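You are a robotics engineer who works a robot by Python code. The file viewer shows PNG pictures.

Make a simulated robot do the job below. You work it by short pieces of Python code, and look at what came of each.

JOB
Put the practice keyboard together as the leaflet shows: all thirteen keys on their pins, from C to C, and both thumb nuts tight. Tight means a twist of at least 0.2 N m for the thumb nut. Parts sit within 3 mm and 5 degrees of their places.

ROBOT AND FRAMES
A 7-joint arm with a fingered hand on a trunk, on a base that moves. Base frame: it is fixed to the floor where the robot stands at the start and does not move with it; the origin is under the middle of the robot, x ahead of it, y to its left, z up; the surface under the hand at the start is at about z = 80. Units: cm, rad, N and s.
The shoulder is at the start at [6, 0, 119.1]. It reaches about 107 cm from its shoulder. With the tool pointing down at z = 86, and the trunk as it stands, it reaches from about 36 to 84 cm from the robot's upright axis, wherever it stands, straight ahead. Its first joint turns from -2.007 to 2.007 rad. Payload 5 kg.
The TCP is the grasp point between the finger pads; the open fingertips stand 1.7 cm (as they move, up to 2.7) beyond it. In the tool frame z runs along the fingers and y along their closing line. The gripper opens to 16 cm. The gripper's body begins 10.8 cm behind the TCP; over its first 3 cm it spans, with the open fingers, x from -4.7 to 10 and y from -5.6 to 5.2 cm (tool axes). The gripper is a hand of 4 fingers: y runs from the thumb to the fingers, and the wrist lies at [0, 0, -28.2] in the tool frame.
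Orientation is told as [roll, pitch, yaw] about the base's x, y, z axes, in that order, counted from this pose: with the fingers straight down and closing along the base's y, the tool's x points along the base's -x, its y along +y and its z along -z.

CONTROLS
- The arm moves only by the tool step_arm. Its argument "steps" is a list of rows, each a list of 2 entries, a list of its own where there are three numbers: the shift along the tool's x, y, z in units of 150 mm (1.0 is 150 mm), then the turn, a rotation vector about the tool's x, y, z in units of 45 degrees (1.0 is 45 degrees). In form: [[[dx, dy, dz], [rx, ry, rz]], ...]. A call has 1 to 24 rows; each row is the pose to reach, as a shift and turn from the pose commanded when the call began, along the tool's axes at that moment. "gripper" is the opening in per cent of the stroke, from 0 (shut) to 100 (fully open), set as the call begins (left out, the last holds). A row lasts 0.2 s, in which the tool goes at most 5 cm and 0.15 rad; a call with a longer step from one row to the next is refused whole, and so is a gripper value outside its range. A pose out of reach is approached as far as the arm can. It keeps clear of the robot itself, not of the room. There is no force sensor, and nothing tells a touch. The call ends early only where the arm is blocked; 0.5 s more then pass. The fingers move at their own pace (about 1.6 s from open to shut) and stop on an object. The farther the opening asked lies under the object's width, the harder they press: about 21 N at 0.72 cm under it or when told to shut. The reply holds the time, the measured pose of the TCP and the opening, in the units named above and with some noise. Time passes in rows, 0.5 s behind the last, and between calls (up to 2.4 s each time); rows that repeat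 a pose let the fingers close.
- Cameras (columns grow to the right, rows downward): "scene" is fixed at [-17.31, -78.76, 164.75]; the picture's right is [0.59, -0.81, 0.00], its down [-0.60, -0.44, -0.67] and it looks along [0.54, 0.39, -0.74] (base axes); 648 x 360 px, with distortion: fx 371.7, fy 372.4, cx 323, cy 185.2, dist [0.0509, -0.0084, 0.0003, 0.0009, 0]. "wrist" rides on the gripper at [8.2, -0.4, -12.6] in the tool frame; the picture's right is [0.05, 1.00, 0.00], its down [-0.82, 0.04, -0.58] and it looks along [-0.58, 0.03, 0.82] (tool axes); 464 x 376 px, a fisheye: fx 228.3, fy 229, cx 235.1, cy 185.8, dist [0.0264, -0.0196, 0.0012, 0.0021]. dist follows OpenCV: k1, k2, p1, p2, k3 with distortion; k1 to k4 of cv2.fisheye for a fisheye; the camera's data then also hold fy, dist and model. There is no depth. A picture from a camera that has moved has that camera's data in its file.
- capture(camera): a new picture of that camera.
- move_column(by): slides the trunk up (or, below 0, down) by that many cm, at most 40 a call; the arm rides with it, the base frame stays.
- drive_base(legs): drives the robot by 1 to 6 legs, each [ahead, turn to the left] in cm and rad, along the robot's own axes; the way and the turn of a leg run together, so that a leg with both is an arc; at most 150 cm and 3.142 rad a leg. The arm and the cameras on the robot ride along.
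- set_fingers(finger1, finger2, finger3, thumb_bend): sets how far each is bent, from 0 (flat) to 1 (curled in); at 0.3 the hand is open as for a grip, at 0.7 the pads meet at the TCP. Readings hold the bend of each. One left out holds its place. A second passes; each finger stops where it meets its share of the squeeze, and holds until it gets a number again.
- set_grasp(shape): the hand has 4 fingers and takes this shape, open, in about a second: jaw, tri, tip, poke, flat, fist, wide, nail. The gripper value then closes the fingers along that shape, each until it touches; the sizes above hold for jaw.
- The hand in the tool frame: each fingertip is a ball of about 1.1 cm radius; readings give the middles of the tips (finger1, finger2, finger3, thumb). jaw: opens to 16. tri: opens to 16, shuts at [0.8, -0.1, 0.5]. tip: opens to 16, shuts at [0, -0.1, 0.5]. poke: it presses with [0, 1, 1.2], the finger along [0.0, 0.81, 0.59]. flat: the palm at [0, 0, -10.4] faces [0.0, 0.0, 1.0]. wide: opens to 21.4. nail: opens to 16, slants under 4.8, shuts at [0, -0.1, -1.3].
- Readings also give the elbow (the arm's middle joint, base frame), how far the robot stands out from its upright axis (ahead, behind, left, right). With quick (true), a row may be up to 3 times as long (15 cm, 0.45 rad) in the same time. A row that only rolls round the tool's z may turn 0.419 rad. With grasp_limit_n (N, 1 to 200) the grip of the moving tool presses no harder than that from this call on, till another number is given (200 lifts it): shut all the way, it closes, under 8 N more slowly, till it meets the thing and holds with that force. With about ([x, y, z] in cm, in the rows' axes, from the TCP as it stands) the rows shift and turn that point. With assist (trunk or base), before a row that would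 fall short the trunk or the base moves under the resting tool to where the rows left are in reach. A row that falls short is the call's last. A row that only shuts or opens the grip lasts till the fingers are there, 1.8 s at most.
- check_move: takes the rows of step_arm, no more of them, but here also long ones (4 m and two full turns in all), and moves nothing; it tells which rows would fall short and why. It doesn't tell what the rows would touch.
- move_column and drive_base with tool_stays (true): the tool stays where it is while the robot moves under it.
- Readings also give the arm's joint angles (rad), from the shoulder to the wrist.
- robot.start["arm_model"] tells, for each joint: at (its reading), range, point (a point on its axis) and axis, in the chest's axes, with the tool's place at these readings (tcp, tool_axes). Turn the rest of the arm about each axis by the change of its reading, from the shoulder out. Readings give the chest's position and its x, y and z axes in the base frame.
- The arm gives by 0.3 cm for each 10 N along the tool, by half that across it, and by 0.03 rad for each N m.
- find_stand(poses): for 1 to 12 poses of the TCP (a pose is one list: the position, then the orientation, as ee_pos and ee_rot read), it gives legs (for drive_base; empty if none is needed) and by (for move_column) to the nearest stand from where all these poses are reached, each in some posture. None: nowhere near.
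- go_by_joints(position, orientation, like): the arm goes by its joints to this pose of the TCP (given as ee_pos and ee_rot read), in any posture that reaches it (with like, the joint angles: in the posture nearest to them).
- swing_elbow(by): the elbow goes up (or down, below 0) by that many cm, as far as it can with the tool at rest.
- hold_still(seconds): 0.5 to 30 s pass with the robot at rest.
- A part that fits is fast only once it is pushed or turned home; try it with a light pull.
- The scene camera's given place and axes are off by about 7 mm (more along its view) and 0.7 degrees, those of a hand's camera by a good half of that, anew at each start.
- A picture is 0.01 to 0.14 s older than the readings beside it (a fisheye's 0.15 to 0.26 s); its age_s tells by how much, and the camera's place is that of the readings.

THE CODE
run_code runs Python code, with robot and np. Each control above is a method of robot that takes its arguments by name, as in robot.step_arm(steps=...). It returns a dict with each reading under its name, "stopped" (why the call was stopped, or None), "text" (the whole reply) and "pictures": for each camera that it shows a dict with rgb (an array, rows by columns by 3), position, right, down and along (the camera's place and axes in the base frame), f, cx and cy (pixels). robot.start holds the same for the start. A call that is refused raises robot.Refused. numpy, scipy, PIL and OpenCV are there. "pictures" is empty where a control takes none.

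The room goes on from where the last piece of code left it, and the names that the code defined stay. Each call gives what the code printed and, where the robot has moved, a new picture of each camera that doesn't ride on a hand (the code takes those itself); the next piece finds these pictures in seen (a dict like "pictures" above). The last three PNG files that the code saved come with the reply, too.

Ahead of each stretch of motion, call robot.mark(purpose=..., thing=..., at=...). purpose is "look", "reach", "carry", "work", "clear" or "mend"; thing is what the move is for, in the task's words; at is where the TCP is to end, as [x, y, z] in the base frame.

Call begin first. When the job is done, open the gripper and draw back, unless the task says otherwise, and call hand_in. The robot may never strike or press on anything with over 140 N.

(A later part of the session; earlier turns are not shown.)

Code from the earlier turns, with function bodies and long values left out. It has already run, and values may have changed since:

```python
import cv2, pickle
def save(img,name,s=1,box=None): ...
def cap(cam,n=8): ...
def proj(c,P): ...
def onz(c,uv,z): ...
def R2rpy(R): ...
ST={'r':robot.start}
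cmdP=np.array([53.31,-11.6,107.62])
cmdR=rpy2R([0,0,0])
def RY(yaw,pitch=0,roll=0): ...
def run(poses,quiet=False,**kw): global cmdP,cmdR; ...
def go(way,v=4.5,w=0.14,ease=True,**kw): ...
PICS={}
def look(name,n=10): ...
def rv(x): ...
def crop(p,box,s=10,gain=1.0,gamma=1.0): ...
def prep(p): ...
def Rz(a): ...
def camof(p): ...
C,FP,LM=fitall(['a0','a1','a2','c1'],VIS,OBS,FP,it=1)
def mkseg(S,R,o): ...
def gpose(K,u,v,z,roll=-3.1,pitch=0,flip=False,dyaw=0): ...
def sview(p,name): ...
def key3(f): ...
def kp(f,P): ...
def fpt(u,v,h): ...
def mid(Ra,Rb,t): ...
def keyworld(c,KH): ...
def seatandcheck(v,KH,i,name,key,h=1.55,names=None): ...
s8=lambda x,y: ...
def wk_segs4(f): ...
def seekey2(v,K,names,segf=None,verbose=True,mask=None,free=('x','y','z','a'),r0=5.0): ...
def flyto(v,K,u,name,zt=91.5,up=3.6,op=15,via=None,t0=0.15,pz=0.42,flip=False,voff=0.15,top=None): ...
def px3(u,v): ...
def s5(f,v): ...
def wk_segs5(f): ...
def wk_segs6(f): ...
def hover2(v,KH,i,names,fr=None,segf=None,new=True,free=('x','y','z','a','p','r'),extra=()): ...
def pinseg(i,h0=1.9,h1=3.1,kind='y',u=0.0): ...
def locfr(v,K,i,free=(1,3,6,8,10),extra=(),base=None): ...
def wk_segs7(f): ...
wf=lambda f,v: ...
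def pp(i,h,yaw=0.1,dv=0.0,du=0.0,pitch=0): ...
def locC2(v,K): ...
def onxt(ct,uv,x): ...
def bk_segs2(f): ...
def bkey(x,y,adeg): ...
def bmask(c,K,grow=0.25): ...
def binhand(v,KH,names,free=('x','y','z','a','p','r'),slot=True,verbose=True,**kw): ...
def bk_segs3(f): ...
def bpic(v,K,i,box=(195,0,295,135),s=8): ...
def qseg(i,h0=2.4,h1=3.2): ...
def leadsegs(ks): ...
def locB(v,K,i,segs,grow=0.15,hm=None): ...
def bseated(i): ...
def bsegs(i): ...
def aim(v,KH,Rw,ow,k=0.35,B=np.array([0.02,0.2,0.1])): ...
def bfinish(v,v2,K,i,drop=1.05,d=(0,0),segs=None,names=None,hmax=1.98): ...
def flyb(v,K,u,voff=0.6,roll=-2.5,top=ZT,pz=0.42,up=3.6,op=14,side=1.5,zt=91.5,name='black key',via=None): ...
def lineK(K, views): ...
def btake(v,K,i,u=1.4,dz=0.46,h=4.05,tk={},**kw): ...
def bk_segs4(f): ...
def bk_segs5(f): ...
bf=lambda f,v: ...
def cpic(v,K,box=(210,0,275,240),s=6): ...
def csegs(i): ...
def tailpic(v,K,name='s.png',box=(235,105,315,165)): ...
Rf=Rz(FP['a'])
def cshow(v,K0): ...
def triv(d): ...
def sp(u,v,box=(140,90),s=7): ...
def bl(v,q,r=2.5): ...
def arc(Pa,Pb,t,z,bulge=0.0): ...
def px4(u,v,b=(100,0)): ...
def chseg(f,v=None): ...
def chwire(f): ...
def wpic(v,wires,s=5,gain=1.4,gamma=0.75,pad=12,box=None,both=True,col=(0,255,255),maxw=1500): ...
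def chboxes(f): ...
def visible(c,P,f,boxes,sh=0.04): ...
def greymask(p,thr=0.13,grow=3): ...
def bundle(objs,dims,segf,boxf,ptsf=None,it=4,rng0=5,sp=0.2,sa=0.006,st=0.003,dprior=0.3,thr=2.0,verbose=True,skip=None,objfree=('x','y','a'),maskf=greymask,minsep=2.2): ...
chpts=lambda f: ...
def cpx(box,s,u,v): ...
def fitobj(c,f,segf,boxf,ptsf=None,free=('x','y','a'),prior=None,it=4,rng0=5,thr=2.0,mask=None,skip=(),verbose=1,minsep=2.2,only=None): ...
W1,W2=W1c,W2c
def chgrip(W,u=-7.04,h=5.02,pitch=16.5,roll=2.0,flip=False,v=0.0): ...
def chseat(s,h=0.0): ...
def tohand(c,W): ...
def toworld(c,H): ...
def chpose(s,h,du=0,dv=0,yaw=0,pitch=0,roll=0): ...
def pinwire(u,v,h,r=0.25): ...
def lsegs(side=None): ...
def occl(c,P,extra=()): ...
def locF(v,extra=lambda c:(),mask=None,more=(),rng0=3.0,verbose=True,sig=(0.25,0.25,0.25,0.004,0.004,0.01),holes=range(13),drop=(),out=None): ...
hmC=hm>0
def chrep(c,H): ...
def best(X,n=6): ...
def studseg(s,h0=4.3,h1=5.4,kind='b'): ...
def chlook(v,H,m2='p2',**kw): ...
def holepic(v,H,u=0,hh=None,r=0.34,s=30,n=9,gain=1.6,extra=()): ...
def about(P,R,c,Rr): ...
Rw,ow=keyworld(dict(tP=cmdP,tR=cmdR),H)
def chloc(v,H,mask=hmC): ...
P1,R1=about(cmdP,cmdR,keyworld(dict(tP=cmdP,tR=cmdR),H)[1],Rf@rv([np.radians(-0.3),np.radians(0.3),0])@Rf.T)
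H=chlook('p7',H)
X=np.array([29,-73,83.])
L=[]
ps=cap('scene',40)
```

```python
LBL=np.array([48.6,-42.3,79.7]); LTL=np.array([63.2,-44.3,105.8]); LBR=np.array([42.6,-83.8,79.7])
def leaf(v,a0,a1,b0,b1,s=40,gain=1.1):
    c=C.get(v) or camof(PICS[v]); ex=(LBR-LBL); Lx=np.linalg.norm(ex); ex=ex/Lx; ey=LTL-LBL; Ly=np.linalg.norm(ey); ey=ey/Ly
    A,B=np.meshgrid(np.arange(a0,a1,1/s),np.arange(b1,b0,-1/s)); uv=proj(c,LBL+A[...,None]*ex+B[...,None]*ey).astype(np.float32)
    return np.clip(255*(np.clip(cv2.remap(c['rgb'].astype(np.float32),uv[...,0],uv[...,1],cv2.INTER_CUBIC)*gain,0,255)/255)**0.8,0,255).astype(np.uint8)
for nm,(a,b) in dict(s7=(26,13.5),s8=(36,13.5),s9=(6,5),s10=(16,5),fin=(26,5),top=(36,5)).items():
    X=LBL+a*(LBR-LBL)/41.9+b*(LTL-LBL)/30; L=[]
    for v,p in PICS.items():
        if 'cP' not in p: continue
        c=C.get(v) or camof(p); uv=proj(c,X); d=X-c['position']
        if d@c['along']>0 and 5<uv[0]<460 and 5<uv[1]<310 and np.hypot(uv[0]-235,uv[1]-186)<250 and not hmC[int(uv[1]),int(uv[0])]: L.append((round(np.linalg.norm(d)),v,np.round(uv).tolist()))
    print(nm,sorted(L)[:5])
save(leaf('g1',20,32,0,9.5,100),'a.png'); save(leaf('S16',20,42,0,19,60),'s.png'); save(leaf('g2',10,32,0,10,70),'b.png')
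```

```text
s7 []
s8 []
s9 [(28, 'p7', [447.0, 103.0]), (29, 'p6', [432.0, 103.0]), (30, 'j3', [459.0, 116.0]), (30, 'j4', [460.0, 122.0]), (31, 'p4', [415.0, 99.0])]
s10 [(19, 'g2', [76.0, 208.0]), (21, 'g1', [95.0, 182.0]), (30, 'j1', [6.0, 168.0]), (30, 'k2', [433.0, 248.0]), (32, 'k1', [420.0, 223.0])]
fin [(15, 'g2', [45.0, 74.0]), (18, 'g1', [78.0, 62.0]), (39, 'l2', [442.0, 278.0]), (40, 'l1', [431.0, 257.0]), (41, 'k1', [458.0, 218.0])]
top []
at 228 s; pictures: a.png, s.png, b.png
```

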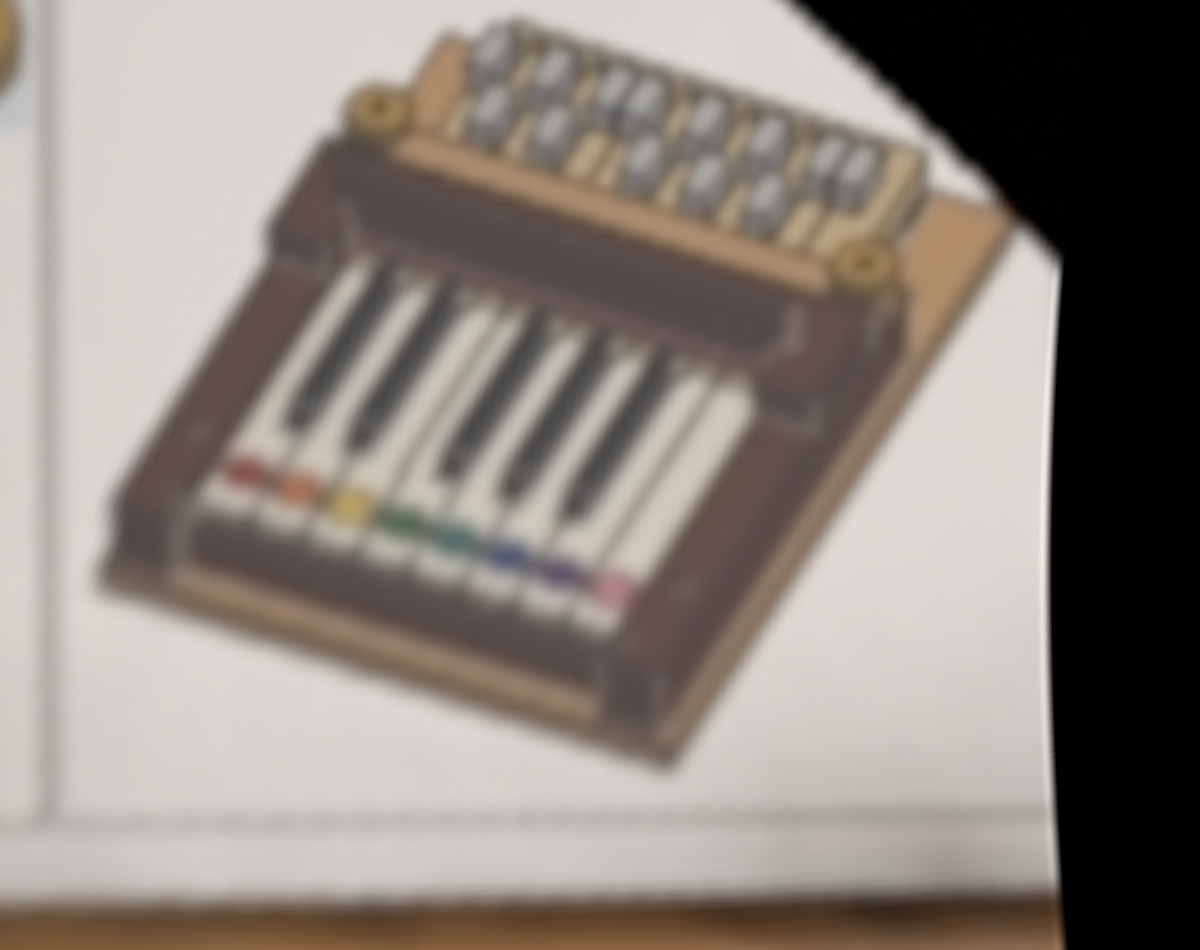

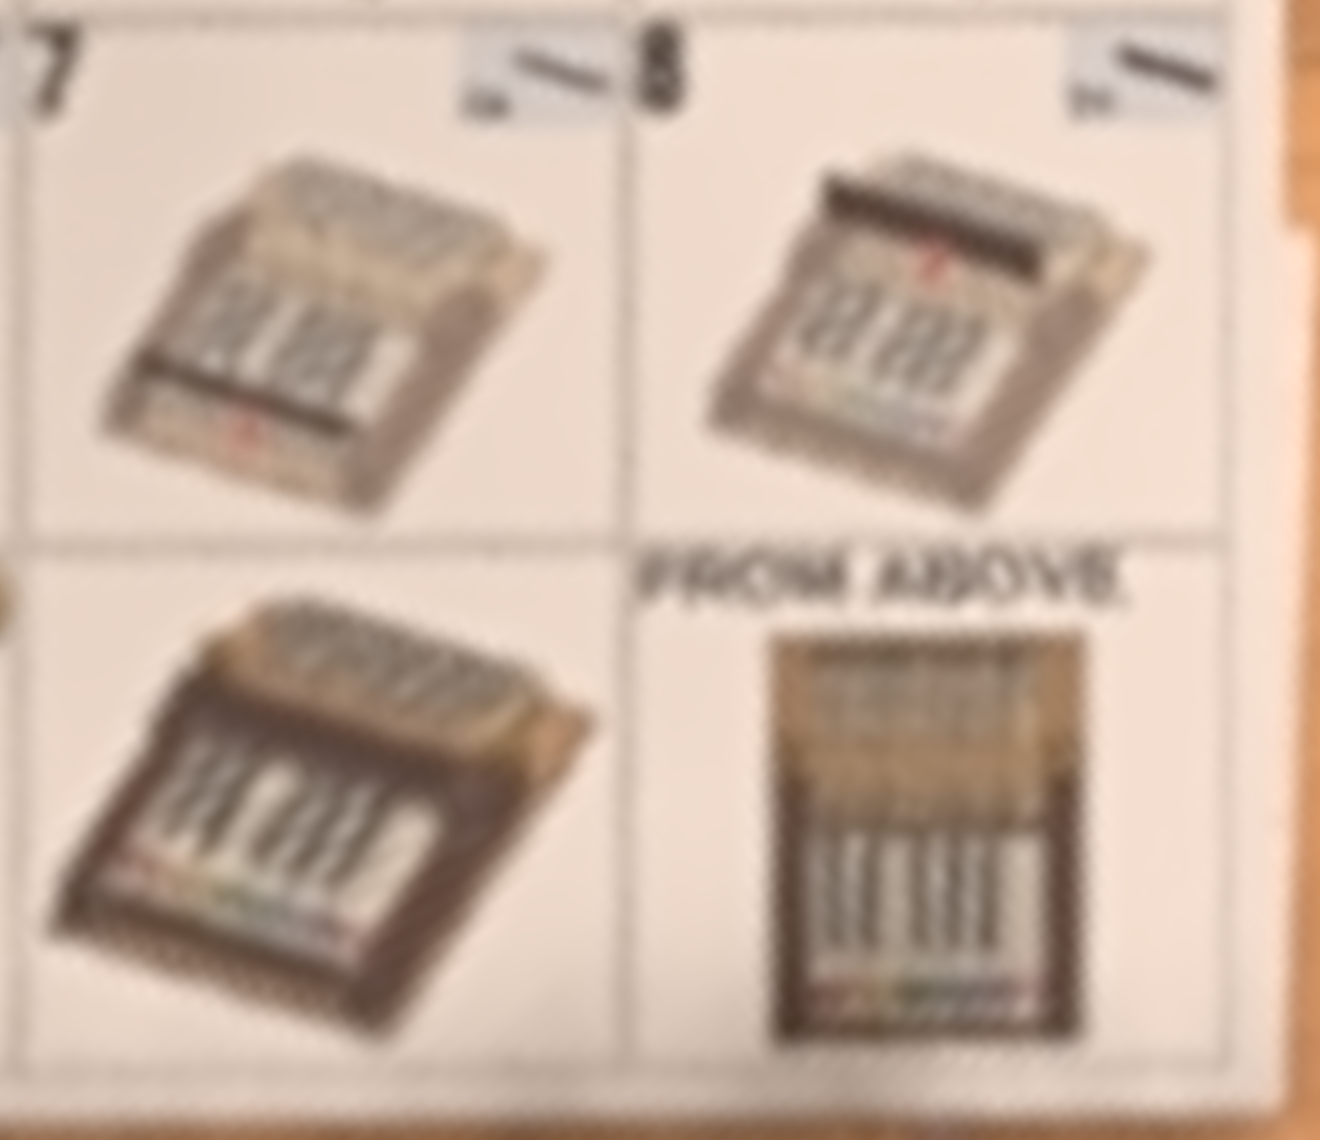

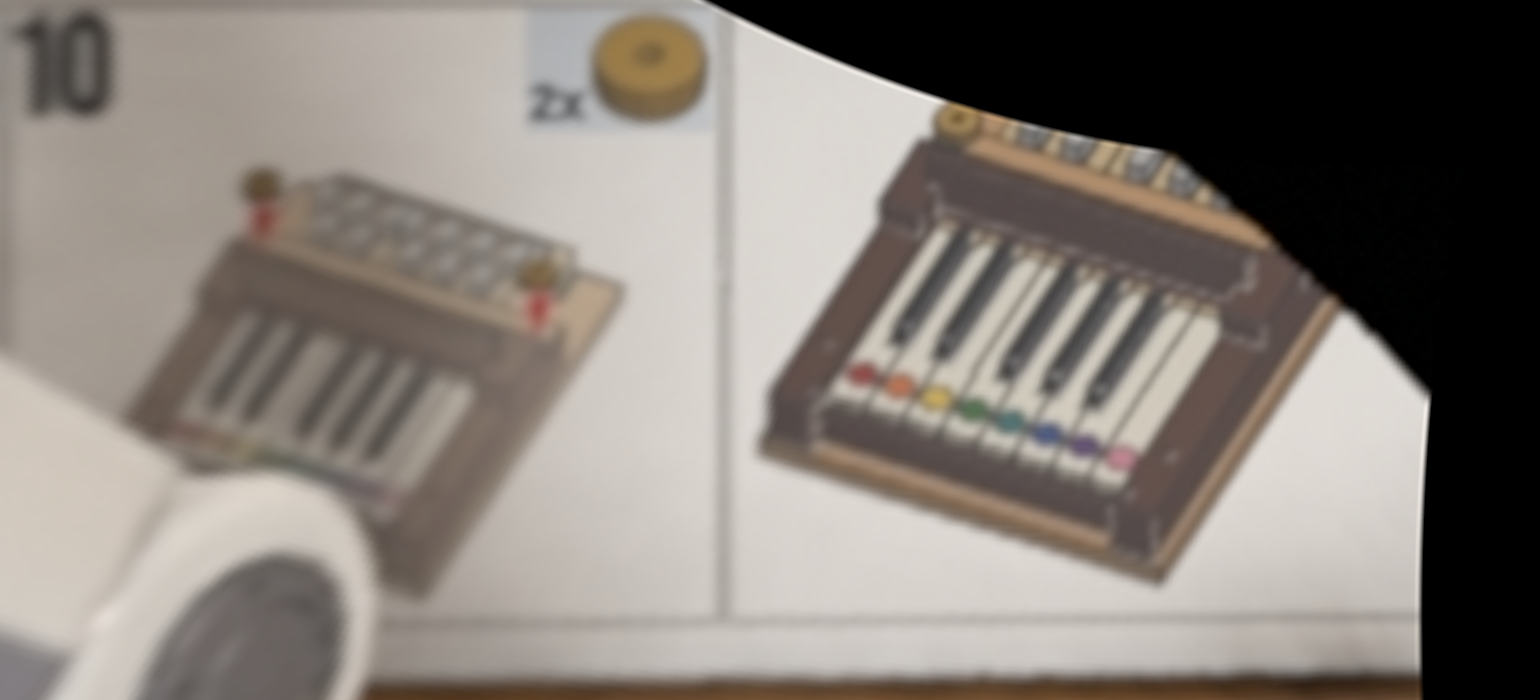

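```python
for v in ('g2','l2','k2','l1','g1'):
    if v not in C: prep(PICS[v]); C[v]=camof(PICS[v])
def bxboxes(f): return [((-f['L']/2,-f['t']/2,0),(f['L']/2,f['t']/2,f['H']))]+f.get('occ',[])
def bxseg(f,v=None):
    R,o=key3(f); l=f['L']/2; t=f['t']/2; Hh=f['H']; g=0.2; S=[]
    for sn,sg in (('L',1),('R',-1)):
        ub=np.linspace(-l+0.4,l-0.4,5)
        for k in range(4): S+=[('t%s%d'%(sn,k),[ub[k]+.2,sg*t,Hh],[ub[k+1]-.2,sg*t,Hh],5),('b%s%d'%(sn,k),[ub[k]+.2,sg*t,0],[ub[k+1]-.2,sg*t,0],5)]
        for en,eg in (('P',1),('M',-1)): S.append(('v'+sn+en,[eg*l,sg*t,g*1.5],[eg*l,sg*t,Hh-g*1.5],4))
    for en,eg in (('P',1),('M',-1)): S+=[('e'+en,[eg*l,-t+g,Hh],[eg*l,t-g,Hh],3),('e0'+en,[eg*l,-t+g,0],[eg*l,t-g,0],3)]
    return mkseg([(n,a,b,'e',N) for n,a,b,N in S],R,o)
def bxwire(f):
    l=f['L']/2; t=f['t']/2; Hh=f['H']; out=[]; us=np.linspace(-l,l,16)
    for z in (0,Hh): out.append(kp(f,[[u,t,z] for u in us]+[[u,-t,z] for u in us[::-1]]+[[-l,t,z]]))
    for u in (-l,l):
        for vv in (-t,t): out.append(kp(f,[[u,vv,0],[u,vv,Hh]]))
    return out
sp=lambda u,v:cpx((375,240),13,u,v)
print(triv({'S16':sp(147,878),'g1':px3(1297,192)}))
for z in (81.7,82.2,83,83.5):
    print(z,[np.round(onz(C['S16'],sp(*a),z)[:2],2).tolist() for a in ((772,165),(147,878),(1075,295),(450,1065))])
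save(np.hstack([crop(PICS['l1'],(240,250,310,320),12,1.3,0.8),crop(PICS['l2'],(240,260,310,330),12,1.3,0.8)]),'a.png'); save(np.hstack([crop(PICS['p3'],(405,170,464,290),10,1.5,0.75),crop(PICS['k2'],(395,230,464,350),10,1.5,0.75)]),'b.png'); save(crop(PICS['g2'],(150,0,464,110),5,1.3,0.8),'c.png')
```

```text
(array([ 20.76474904, -69.12287822,  82.77350672]), array([0.6, 1.5]))
81.7 [[41.28, -71.65], [21.24, -68.87], [42.02, -77.55], [21.41, -74.71]]
82.2 [[40.93, -71.69], [21.01, -68.93], [41.66, -77.56], [21.18, -74.74]]
83 [[40.37, -71.76], [20.65, -69.03], [41.1, -77.57], [20.82, -74.78]]
83.5 [[40.02, -71.8], [20.42, -69.09], [40.75, -77.58], [20.59, -74.8]]
at 228 s; pictures: a.png, b.png, c.png
```

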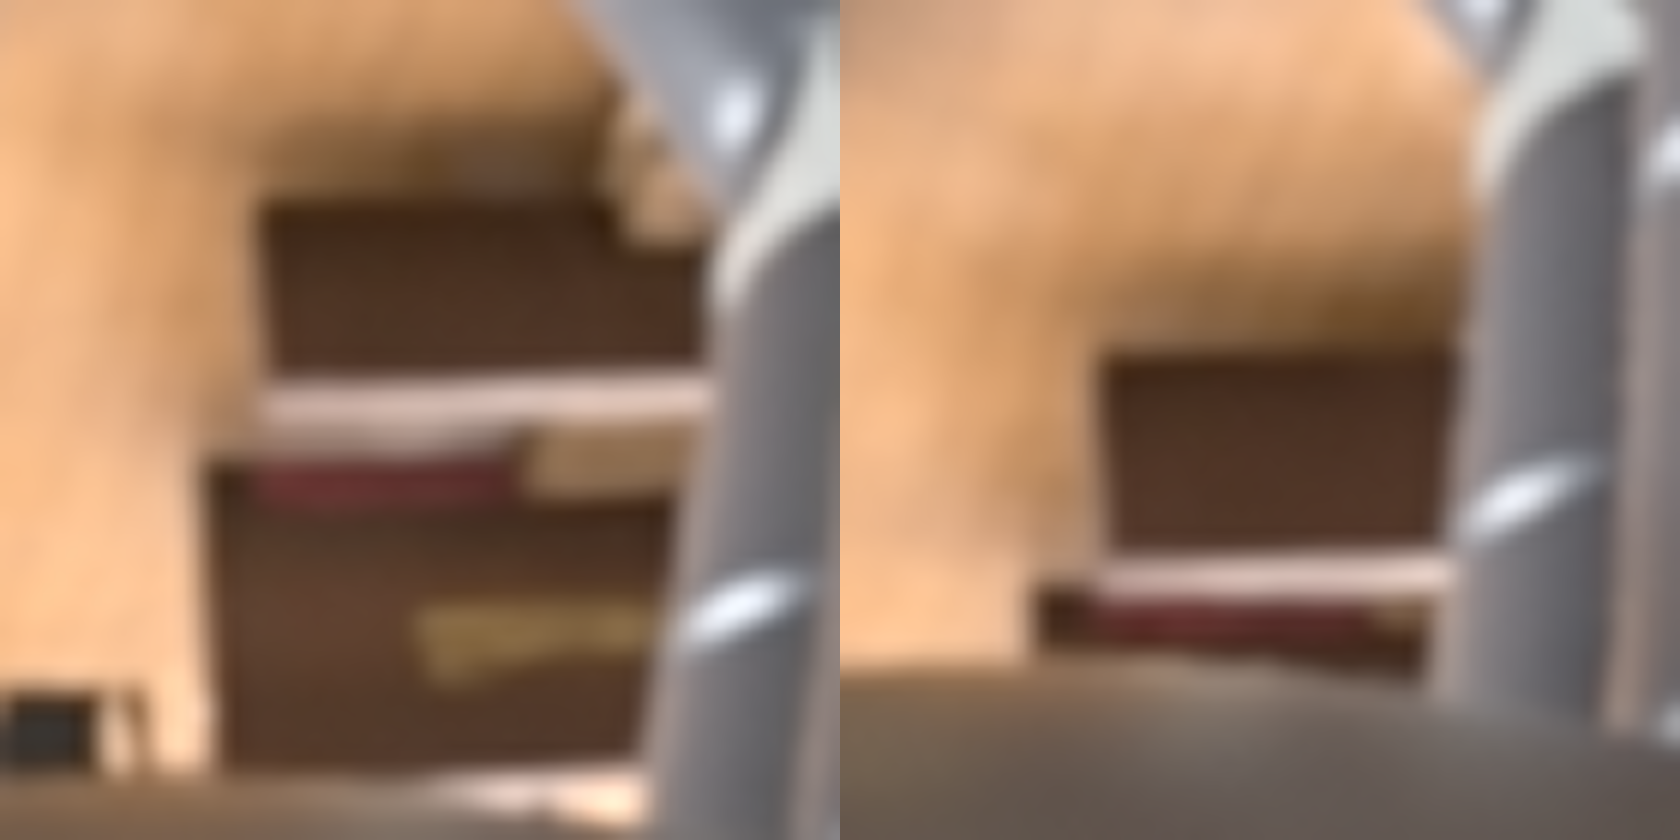

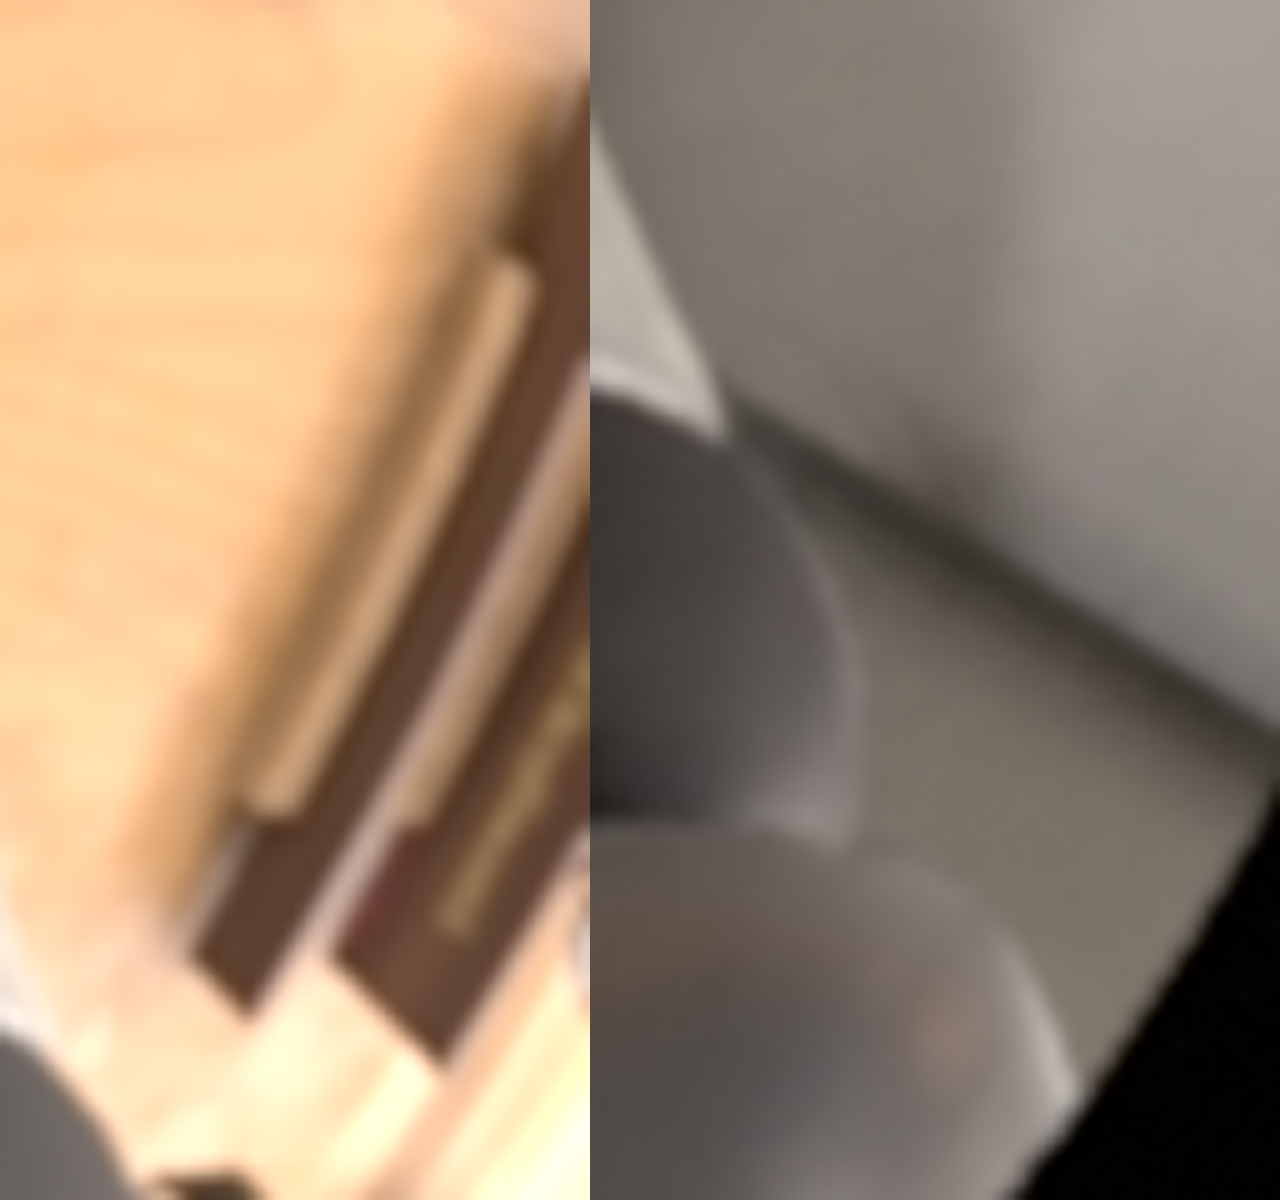

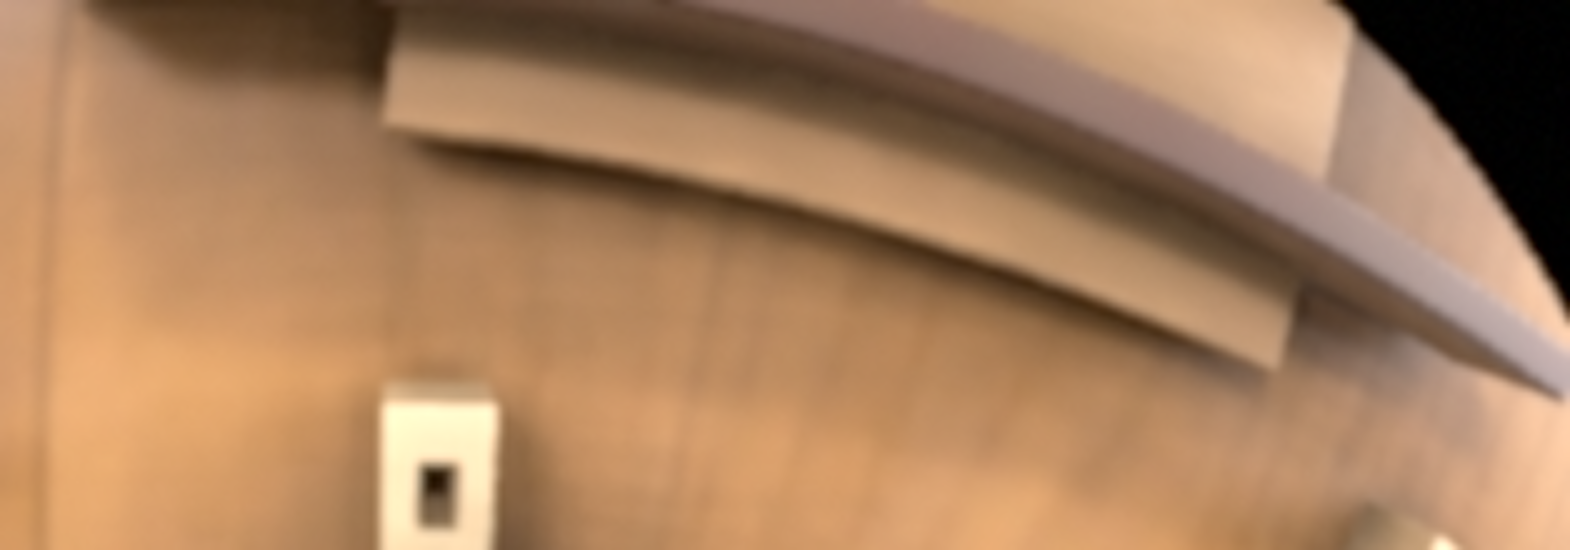

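```python
l1p=lambda u,v:cpx((240,250),12,u,v); p3p=lambda u,v:cpx((405,170),10,u,v); g2p=lambda u,v:cpx((150,0),5,u,v)
print('slip bottom near',triv({'l1':l1p(257,205),'p3':p3p(187,960),'g2':g2p(1455,355)}))
print('slip top near',triv({'l1':l1p(268,385),'p3':p3p(250,1018),'g2':g2p(1562,398)}))
print('name bottom near',triv({'l1':l1p(203,462),'p3':p3p(328,955),'S16':sp(402,1160)}))
print('name top near',triv({'l1':l1p(222,772),'p3':p3p(445,1068),'S16':sp(432,1062)}))
print('holder corner',triv({'g2':g2p(1275,368),'S16':sp(188,695),'g1':px3(1137,194)}),triv({'g2':g2p(385,125),'S16':sp(562,272),'g1':px3(688,80)}))
SL=dict(x=30.7,y=-70.4,z=80.4,a=np.radians(-7.9),L=20.2,t=0.7,H=2.3,p=0,r=0); NB=dict(x=30.4,y=-76.2,z=80.4,a=np.radians(-7.9),L=20.2,t=0.7,H=4.2,p=0,r=0)
save(wpic('S16',bxwire(SL)+bxwire(NB),12,1.2,0.85,both=False),'s.png'); save(wpic('g2',bxwire(SL),5,1.2,0.85),'a.png'); save(wpic('l1',bxwire(SL)+bxwire(NB),10,1.2,0.85,box=(240,250,310,320)),'b.png')
```

```text
slip bottom near (array([ 21.09770981, -68.72754784,  80.43370141]), array([0.2, 0.6, 1.9]))
slip top near (array([ 21.14725185, -68.71697529,  82.81357831]), array([0.4, 1.1, 2.6]))
name bottom near (array([ 20.28241962, -74.79604121,  80.20957235]), array([0.8, 0.4, 0.8]))
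name top near (array([ 20.26373254, -74.7592753 ,  84.70583933]), array([0.9, 1.1, 1.7]))
holder corner (array([ 25.0931398 , -67.73177855,  80.92302735]), array([0.8, 0.2, 1.3])) (array([ 37.01806079, -69.35624204,  81.15634573]), array([1.2, 0.1, 1.4]))
at 228 s; pictures: s.png, a.png, b.png
```

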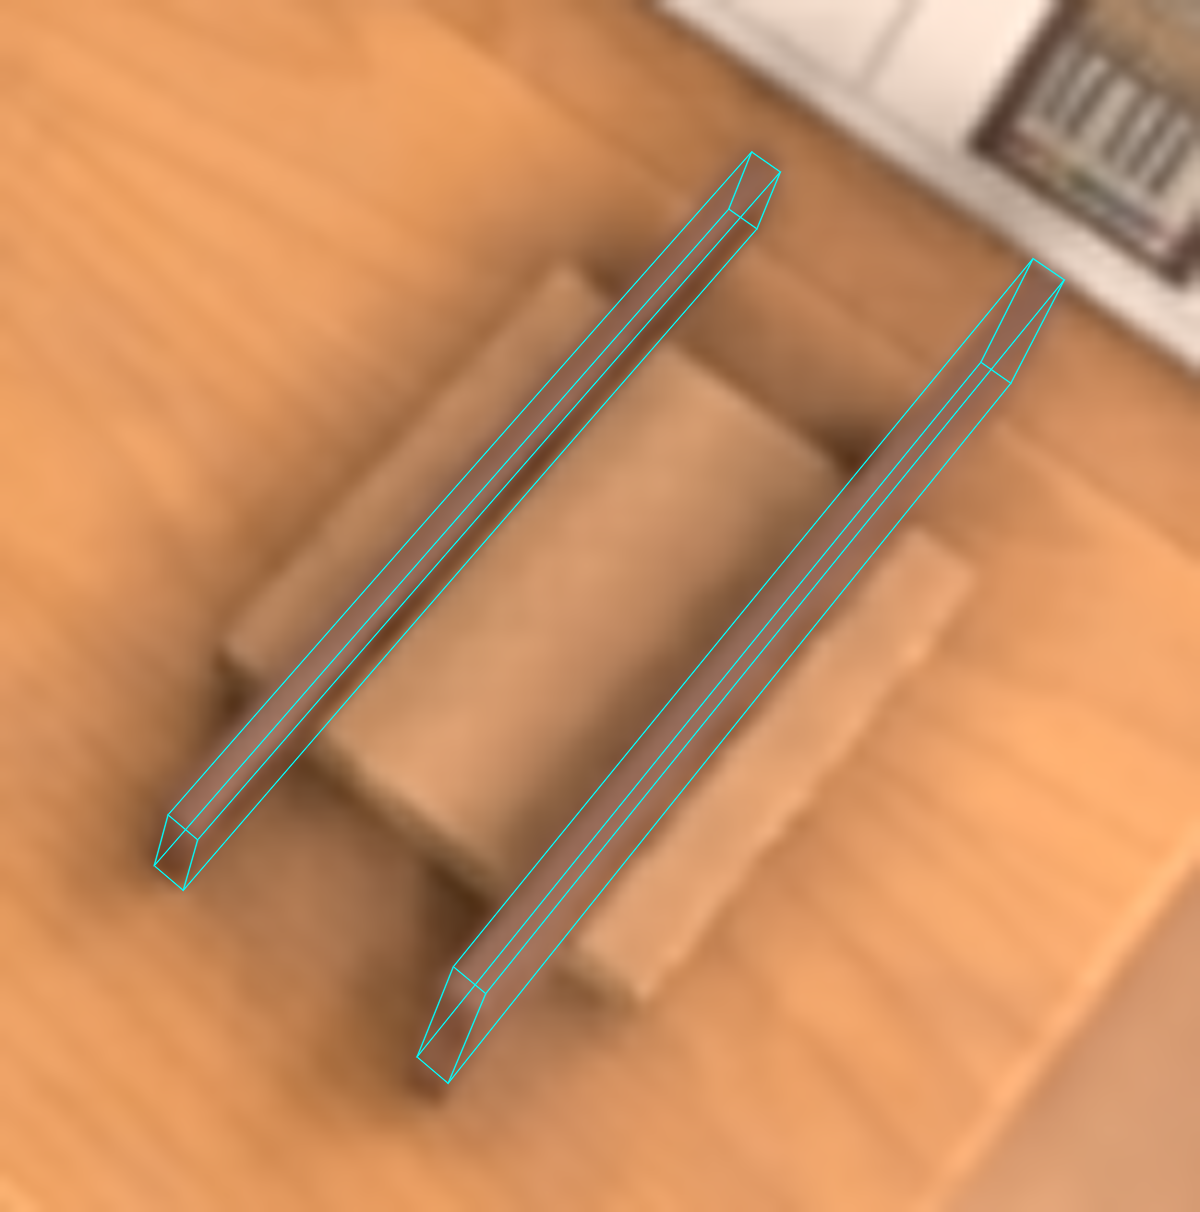

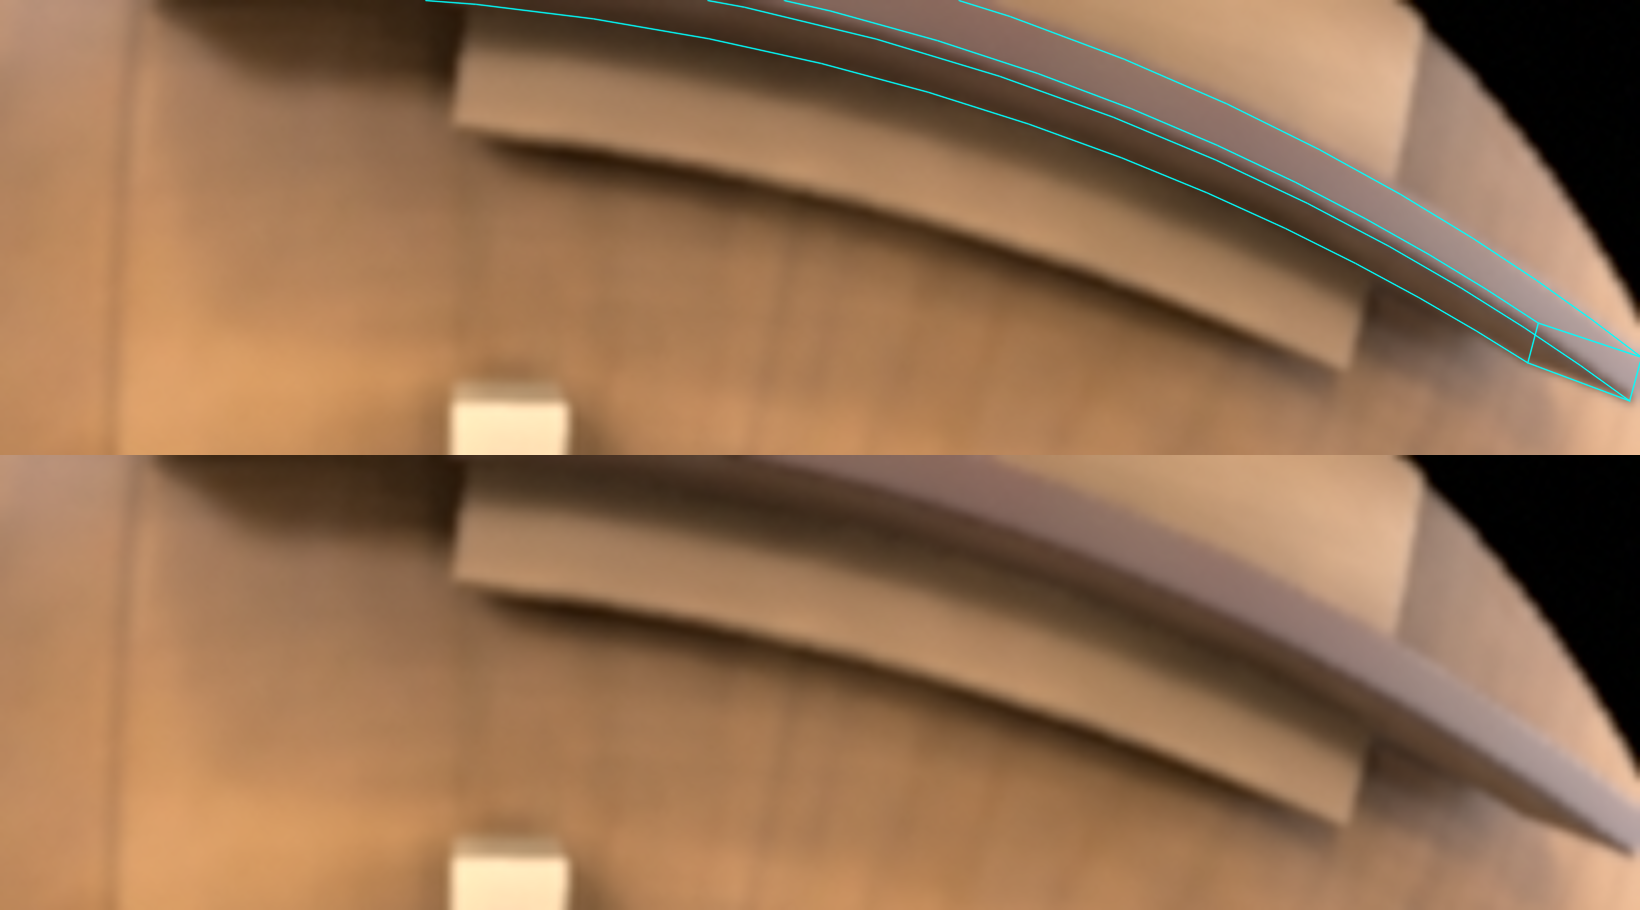

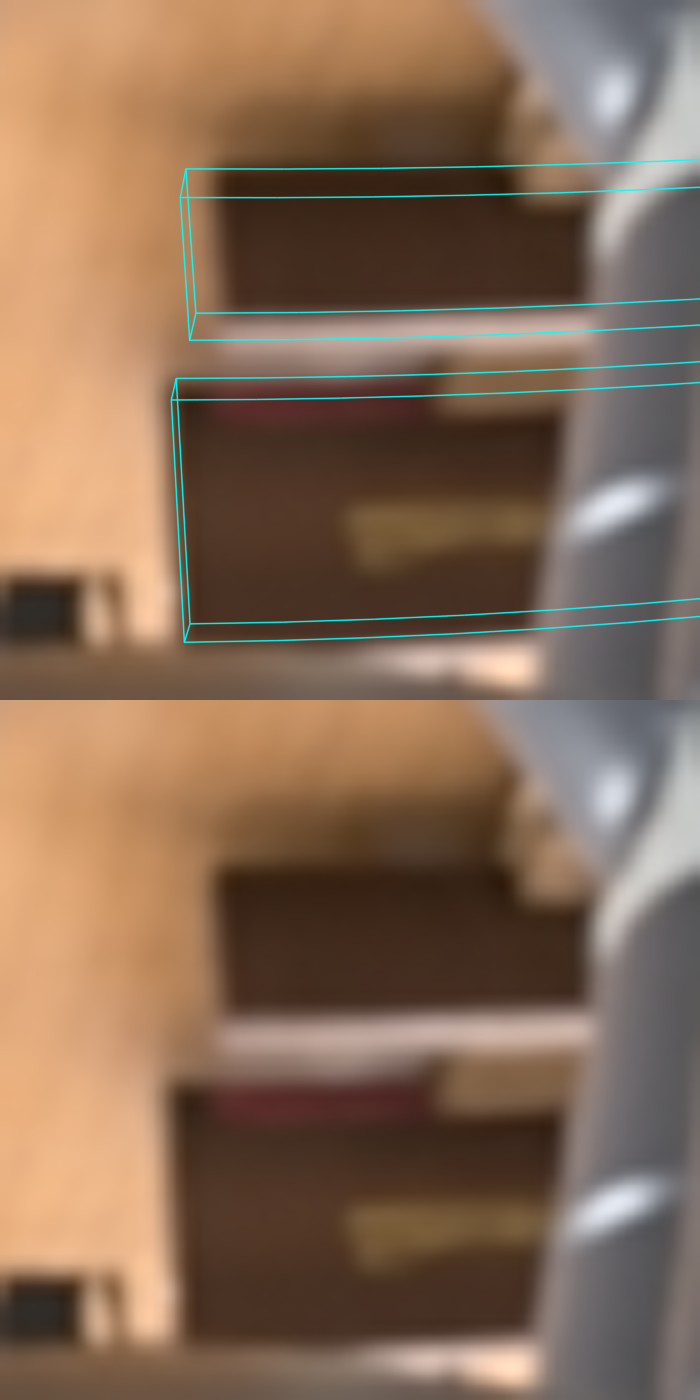

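```python
def pz(P,R): return [float(a) for a in P]+[float(a) for a in R2rpy(R)]
def fs(name,L):
    try:
        r=robot.find_stand(poses=[pz(*a) for a in L]); print(name,'|',r['text'] if isinstance(r,dict) and 'text' in r else r)
    except Exception as e: print(name,e)
w1g=gpose(W1,-16.3,0,W1['z']+4.0,roll=0,flip=True); w1up=(w1g[0]+[0,0,9],w1g[1])
w1s=gpose(chseat(-1),-16.3,0,FP['z']+4.0+1.0,roll=0,flip=True); w1h=(w1s[0]+[0,0,6],w1s[1])
slg=(np.array([30.8,-70.4,83.0]),RY(172)); slup=(slg[0]+[0,0,3],slg[1]); nbg=(np.array([30.3,-76.3,84.6]),RY(172)); nbup=(nbg[0]+[0,0,3],nbg[1])
sls=(fpt(-18.15,0,4.6),RY(270)); slh=(fpt(-18.15,0,8),RY(270))
fs('w1 pick',[w1g,w1up]); fs('w1 place',[w1s,w1h]); fs('w1 both',[w1g,w1up,w1s,w1h])
fs('slip pick',[slg,slup]); fs('name pick',[nbg,nbup]); fs('slip place',[sls,slh]); fs('w1 place+slip',[w1s,w1h,slg,slup,sls,slh]); fs('all',[w1g,w1up,w1s,w1h,slg,slup,sls,slh,nbg,nbup]); fs('all but w1 pick',[w1s,w1h,slg,slup,sls,slh,nbg,nbup])
print({k:v for k,v in ST['r'].items() if k not in ('pictures',)})
```

```text
w1 pick | legs: [[7.5, 0.0]]
by: 0.0
w1 place | legs: [[-7.5, 0.0]]
by: 0.0
w1 both | legs: [[0.0, -1.19], [40.39, 0.0], [0.0, 1.19]]
by: 0.0
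slip pick | legs: [[0.0, -1.571], [15.0, 0.0], [0.0, 1.571]]
by: 0.0
name pick | legs: [[0.0, -0.785], [21.21, 0.0], [0.0, 0.785]]
by: 0.0
slip place | legs: [[-7.5, 0.0]]
by: 0.0
w1 place+slip | legs: [[0.0, 0.983], [-27.04, 0.0], [0.0, -0.983]]
by: 0.0
all | legs: [[0.0, -1.405], [45.62, 0.0], [0.0, 1.405]]
by: 0.0
all but w1 pick | legs: [[0.0, 1.25], [-23.72, 0.0], [0.0, -1.25]]
by: -10.0
{'stopped': None, 'text': "time: 227.6\nee_pos: [41.68, -27.43, 86.75]\nee_rot: [-0.001, 0.275, -3.137]\nopening: 2.36\nshape: jaw\nbend: [0.65, 0.65, 0.65, 0.64]\nfingertips: [[2.98, 2.18, 0.61], [0.07, 2.07, 0.7], [-3.0, 2.15, 0.59], [-0.03, -2.41, 0.33]]\njoint angles: [0.202, 0.658, -0.627, 2.283, 1.3, 0.63, -0.66]\nelbow: [31.39, -7.35, 147.83]\njoints allow a turn about the tool's z of: [3.84, -4.712]\ntrunk travel left (down, up): [-80.0, 19.0]\nrobot x, y, heading: [0.01, 0.25, 0.002]\nstands out: [48.0, 30.2, 34.5, 34.6]\nchest position: [-0.02, -0.06, 119.18]\nchest axes: [[1.0, 0.0, 0.0001], [0.0, 1.0, -0.0001], [-0.0001, 0.0001, 1.0]]", 'time': 227.6, 'ee_pos': [41.68, -27.43, 86.75], 'ee_rot': [-0.001, 0.275, -3.137], 'opening': 2.36, 'shape': 'jaw', 'bend': [0.65, 0.65, 0.65, 0.64], 'fingertips': [[2.98, 2.18, 0.61], [0.07, 2.07, 0.7], [-3.0, 2.15, 0.59], [-0.03, -2.41, 0.33]], 'joint angles': [0.202, 0.658, -0.627, 2.283, 1.3, 0.63, -0.66], 'elbow': [31.39, -7.35, 147.83], "joints allow a turn about the tool's z of": [3.84, -4.712], 'trunk travel left (down, up)': [-80.0, 19.0], 'robot x, y, heading': [0.01, 0.25, 0.002], 'stands out': [48.0, 30.2, 34.5, 34.6], 'chest position': [-0.02, -0.06, 119.18], 'chest axes': [[1.0, 0.0, 0.0001], [0.0, 1.0, -0.0001], [-0.0001, 0.0001, 1.0]]}
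at 228 s; pictures: scene
```

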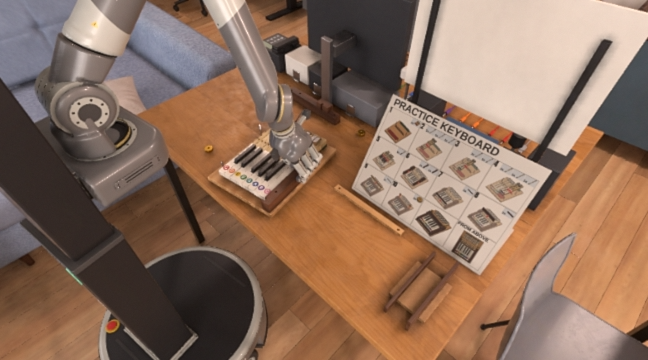

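```python
a0p=lambda u,v:cpx((130,130),6,u,v); sp2=lambda u,v:cpx((250,20),9,u,v); a1p=lambda u,v:cpx((290,20),6,u,v)
def inW(X,W): return np.round(Rz(W['a']).T@(np.array(X)-[W['x'],W['y'],W['z']]),2)
for nm,d in dict(blacktop={'a0':a0p(928,697),'S13':sp2(528,432),'a1':a1p(1018,222)},whitetop={'a0':a0p(968,737),'S13':sp2(520,415)},blackfoot={'a0':a0p(905,550),'a1':a1p(815,182)},whitefoot={'a0':a0p(935,570),'a1':a1p(853,130)},brk={'a0':a0p(845,597),'a1':a1p(870,277)},post1={'a0':a0p(697,1085),'S13':sp2(642,162)}).items():
    X,e=triv(d); print(nm,np.round(X,2),e,inW(X,W1))
print(inW(onz(C['a0'],a0p(905,550),79.74),W1),inW(onz(C['a1'],a1p(815,182),79.74),W1),inW(onz(C['a1'],a1p(620,430),79.74),W1))
save(wpic('S16',chwire(W1),10,1.3,0.8),'s.png')
```

```text
blacktop [83.08  0.88 88.74] [1.3 0.7 1.2] [-21.36   7.96   9.  ]
whitetop [85.29  2.81 88.34] [1.  0.6] [-23.59   9.87   8.6 ]
blackfoot [81.26  0.38 82.62] [0.1 0.1] [-20.6    6.22   2.88]
whitefoot [87.54  3.72 77.4 ] [0.2 0.2] [-24.81  11.96  -2.34]
brk [84.71 -1.38 82.02] [0.5 0.7] [-19.35   9.89   2.28]
post1 [ 78.53  -8.67 105.49] [0.5 0.3] [-11.25   4.82  25.75]
[-21.93   8.81   0.  ] [-21.56   8.89   0.  ] [-11.42   4.8    0.  ]
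at 228 s; pictures: s.png
```

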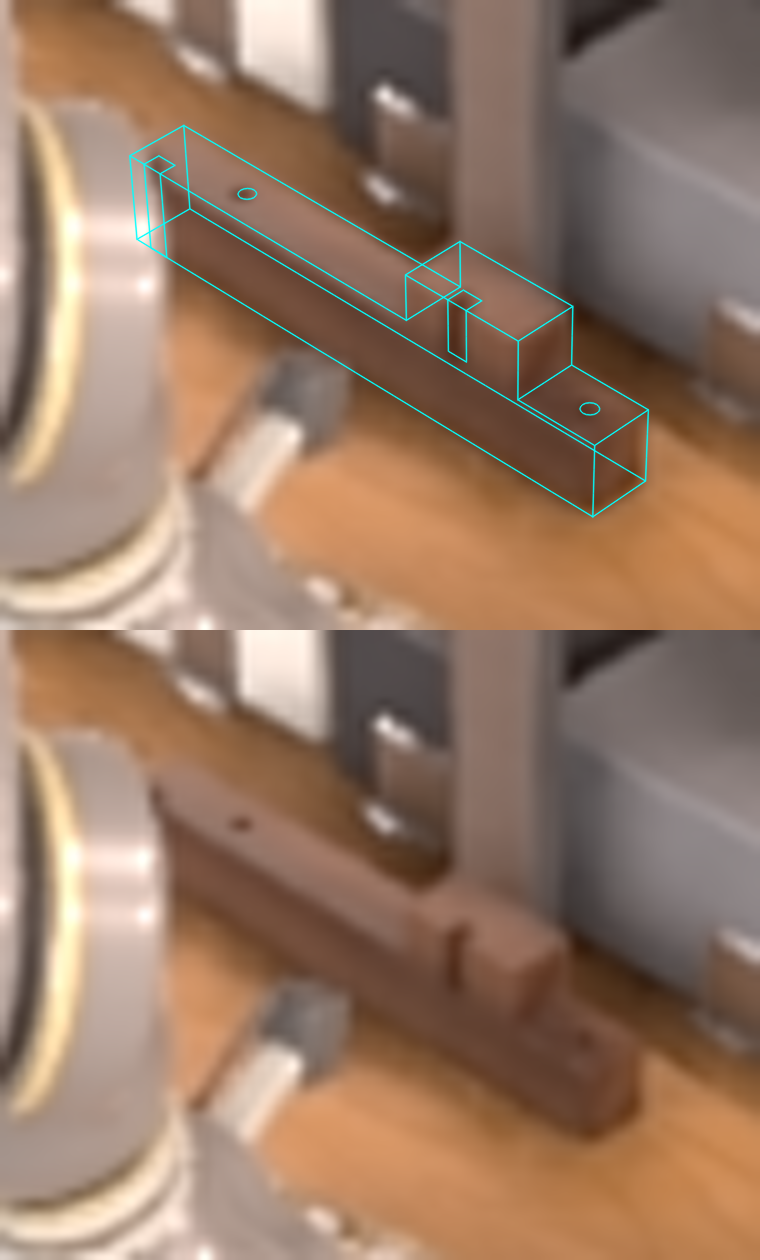

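```python
robot.mark(purpose='clear',thing='right cheek',at=list(map(float,cmdP+[0,0,5.0])))
P0=cmdP.copy()
run([(P0+[0,0,0.2],cmdR),(P0+[0,0,0.3],cmdR),(P0+[0,0,1.0],cmdR),(P0+[0,0,2.6],cmdR),(P0+[0.2,0.2,4.8],cmdR)],gripper=27,quiet=True)
p=look('p8',12)
Pg,Rg=gpose(W1,-16.7,-0.1,W1['z']+4.05,roll=-2.0,flip=True)
robot.mark(purpose='reach',thing='left cheek',at=list(map(float,Pg)))
Ph=Pg+[0,0,2.2]; vd=Rz(W1['a'])[:,1]
way=[(cmdP+[2.0,2.0,1.0],mid(cmdR,Rg,0.1)),(np.r_[(Pg-14*vd)[:2]+[0,-5],92.0],mid(cmdR,Rg,0.75)),(np.r_[(Pg-6*vd)[:2],90.0],mid(cmdR,Rg,0.98)),(Pg-0.8*vd+[0,0,4.2],Rg),(Ph,Rg)]
go(way,v=[3,4,4,2.8,1.6],w=0.135)
p=look('q1',12); prep(p); C['q1']=camof(p)
W=fitobj(C['q1'],W1,chseg,chboxes,chpts,free=('x','y','z','a','p','r'),prior=dict(p=0.004,r=0.004),verbose=2,rng0=6)
save(wpic('q1',chwire(W),4),'a.png'); save(p['rgb'],'w.png',3); save(PICS['p8']['rgb'],'b.png',3)
```

```text
t 232.5 pos [74.43, -2.44, 86.1] rot [  1.83  -0.17 -98.2 ] open 4.4 stop None | err [-0.01  0.13  0.11] [-0.15  0.19  0.06] q [-0.258, 1.07, -0.506, 1.258, 0.267, 1.073, -0.494]
67 rms 0.56 [[0.09, 1.35]] tB 0.5(4) tF -0.1(4) tF0 0.1(2) tO -0.2(6) s0 -0.2(2) s1 -0.1(2) sD 0.0(2) fF -1.1(3) bF 0.3(2) vFI 1.2(4) v2I 0.8(1) v2O -0.4(1) f0 0.1(2) f1 0.0(2) fD -0.0(2) w0 -1.3(1) w1 -1.3(1) fI0 0.4(4) fO0 0.1(3) fI1 0.3(5) fO1 -0.2(5) fI2 0.3(4) fO2 -0.2(5)
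x=72.107(0.035) y=-18.938(0.029) z=80.009(0.035) a=-98.311(0.098) p=0.091(0.188) r=-0.014(0.223)
at 232 s; pictures: scene, a.png, w.png, b.png
```

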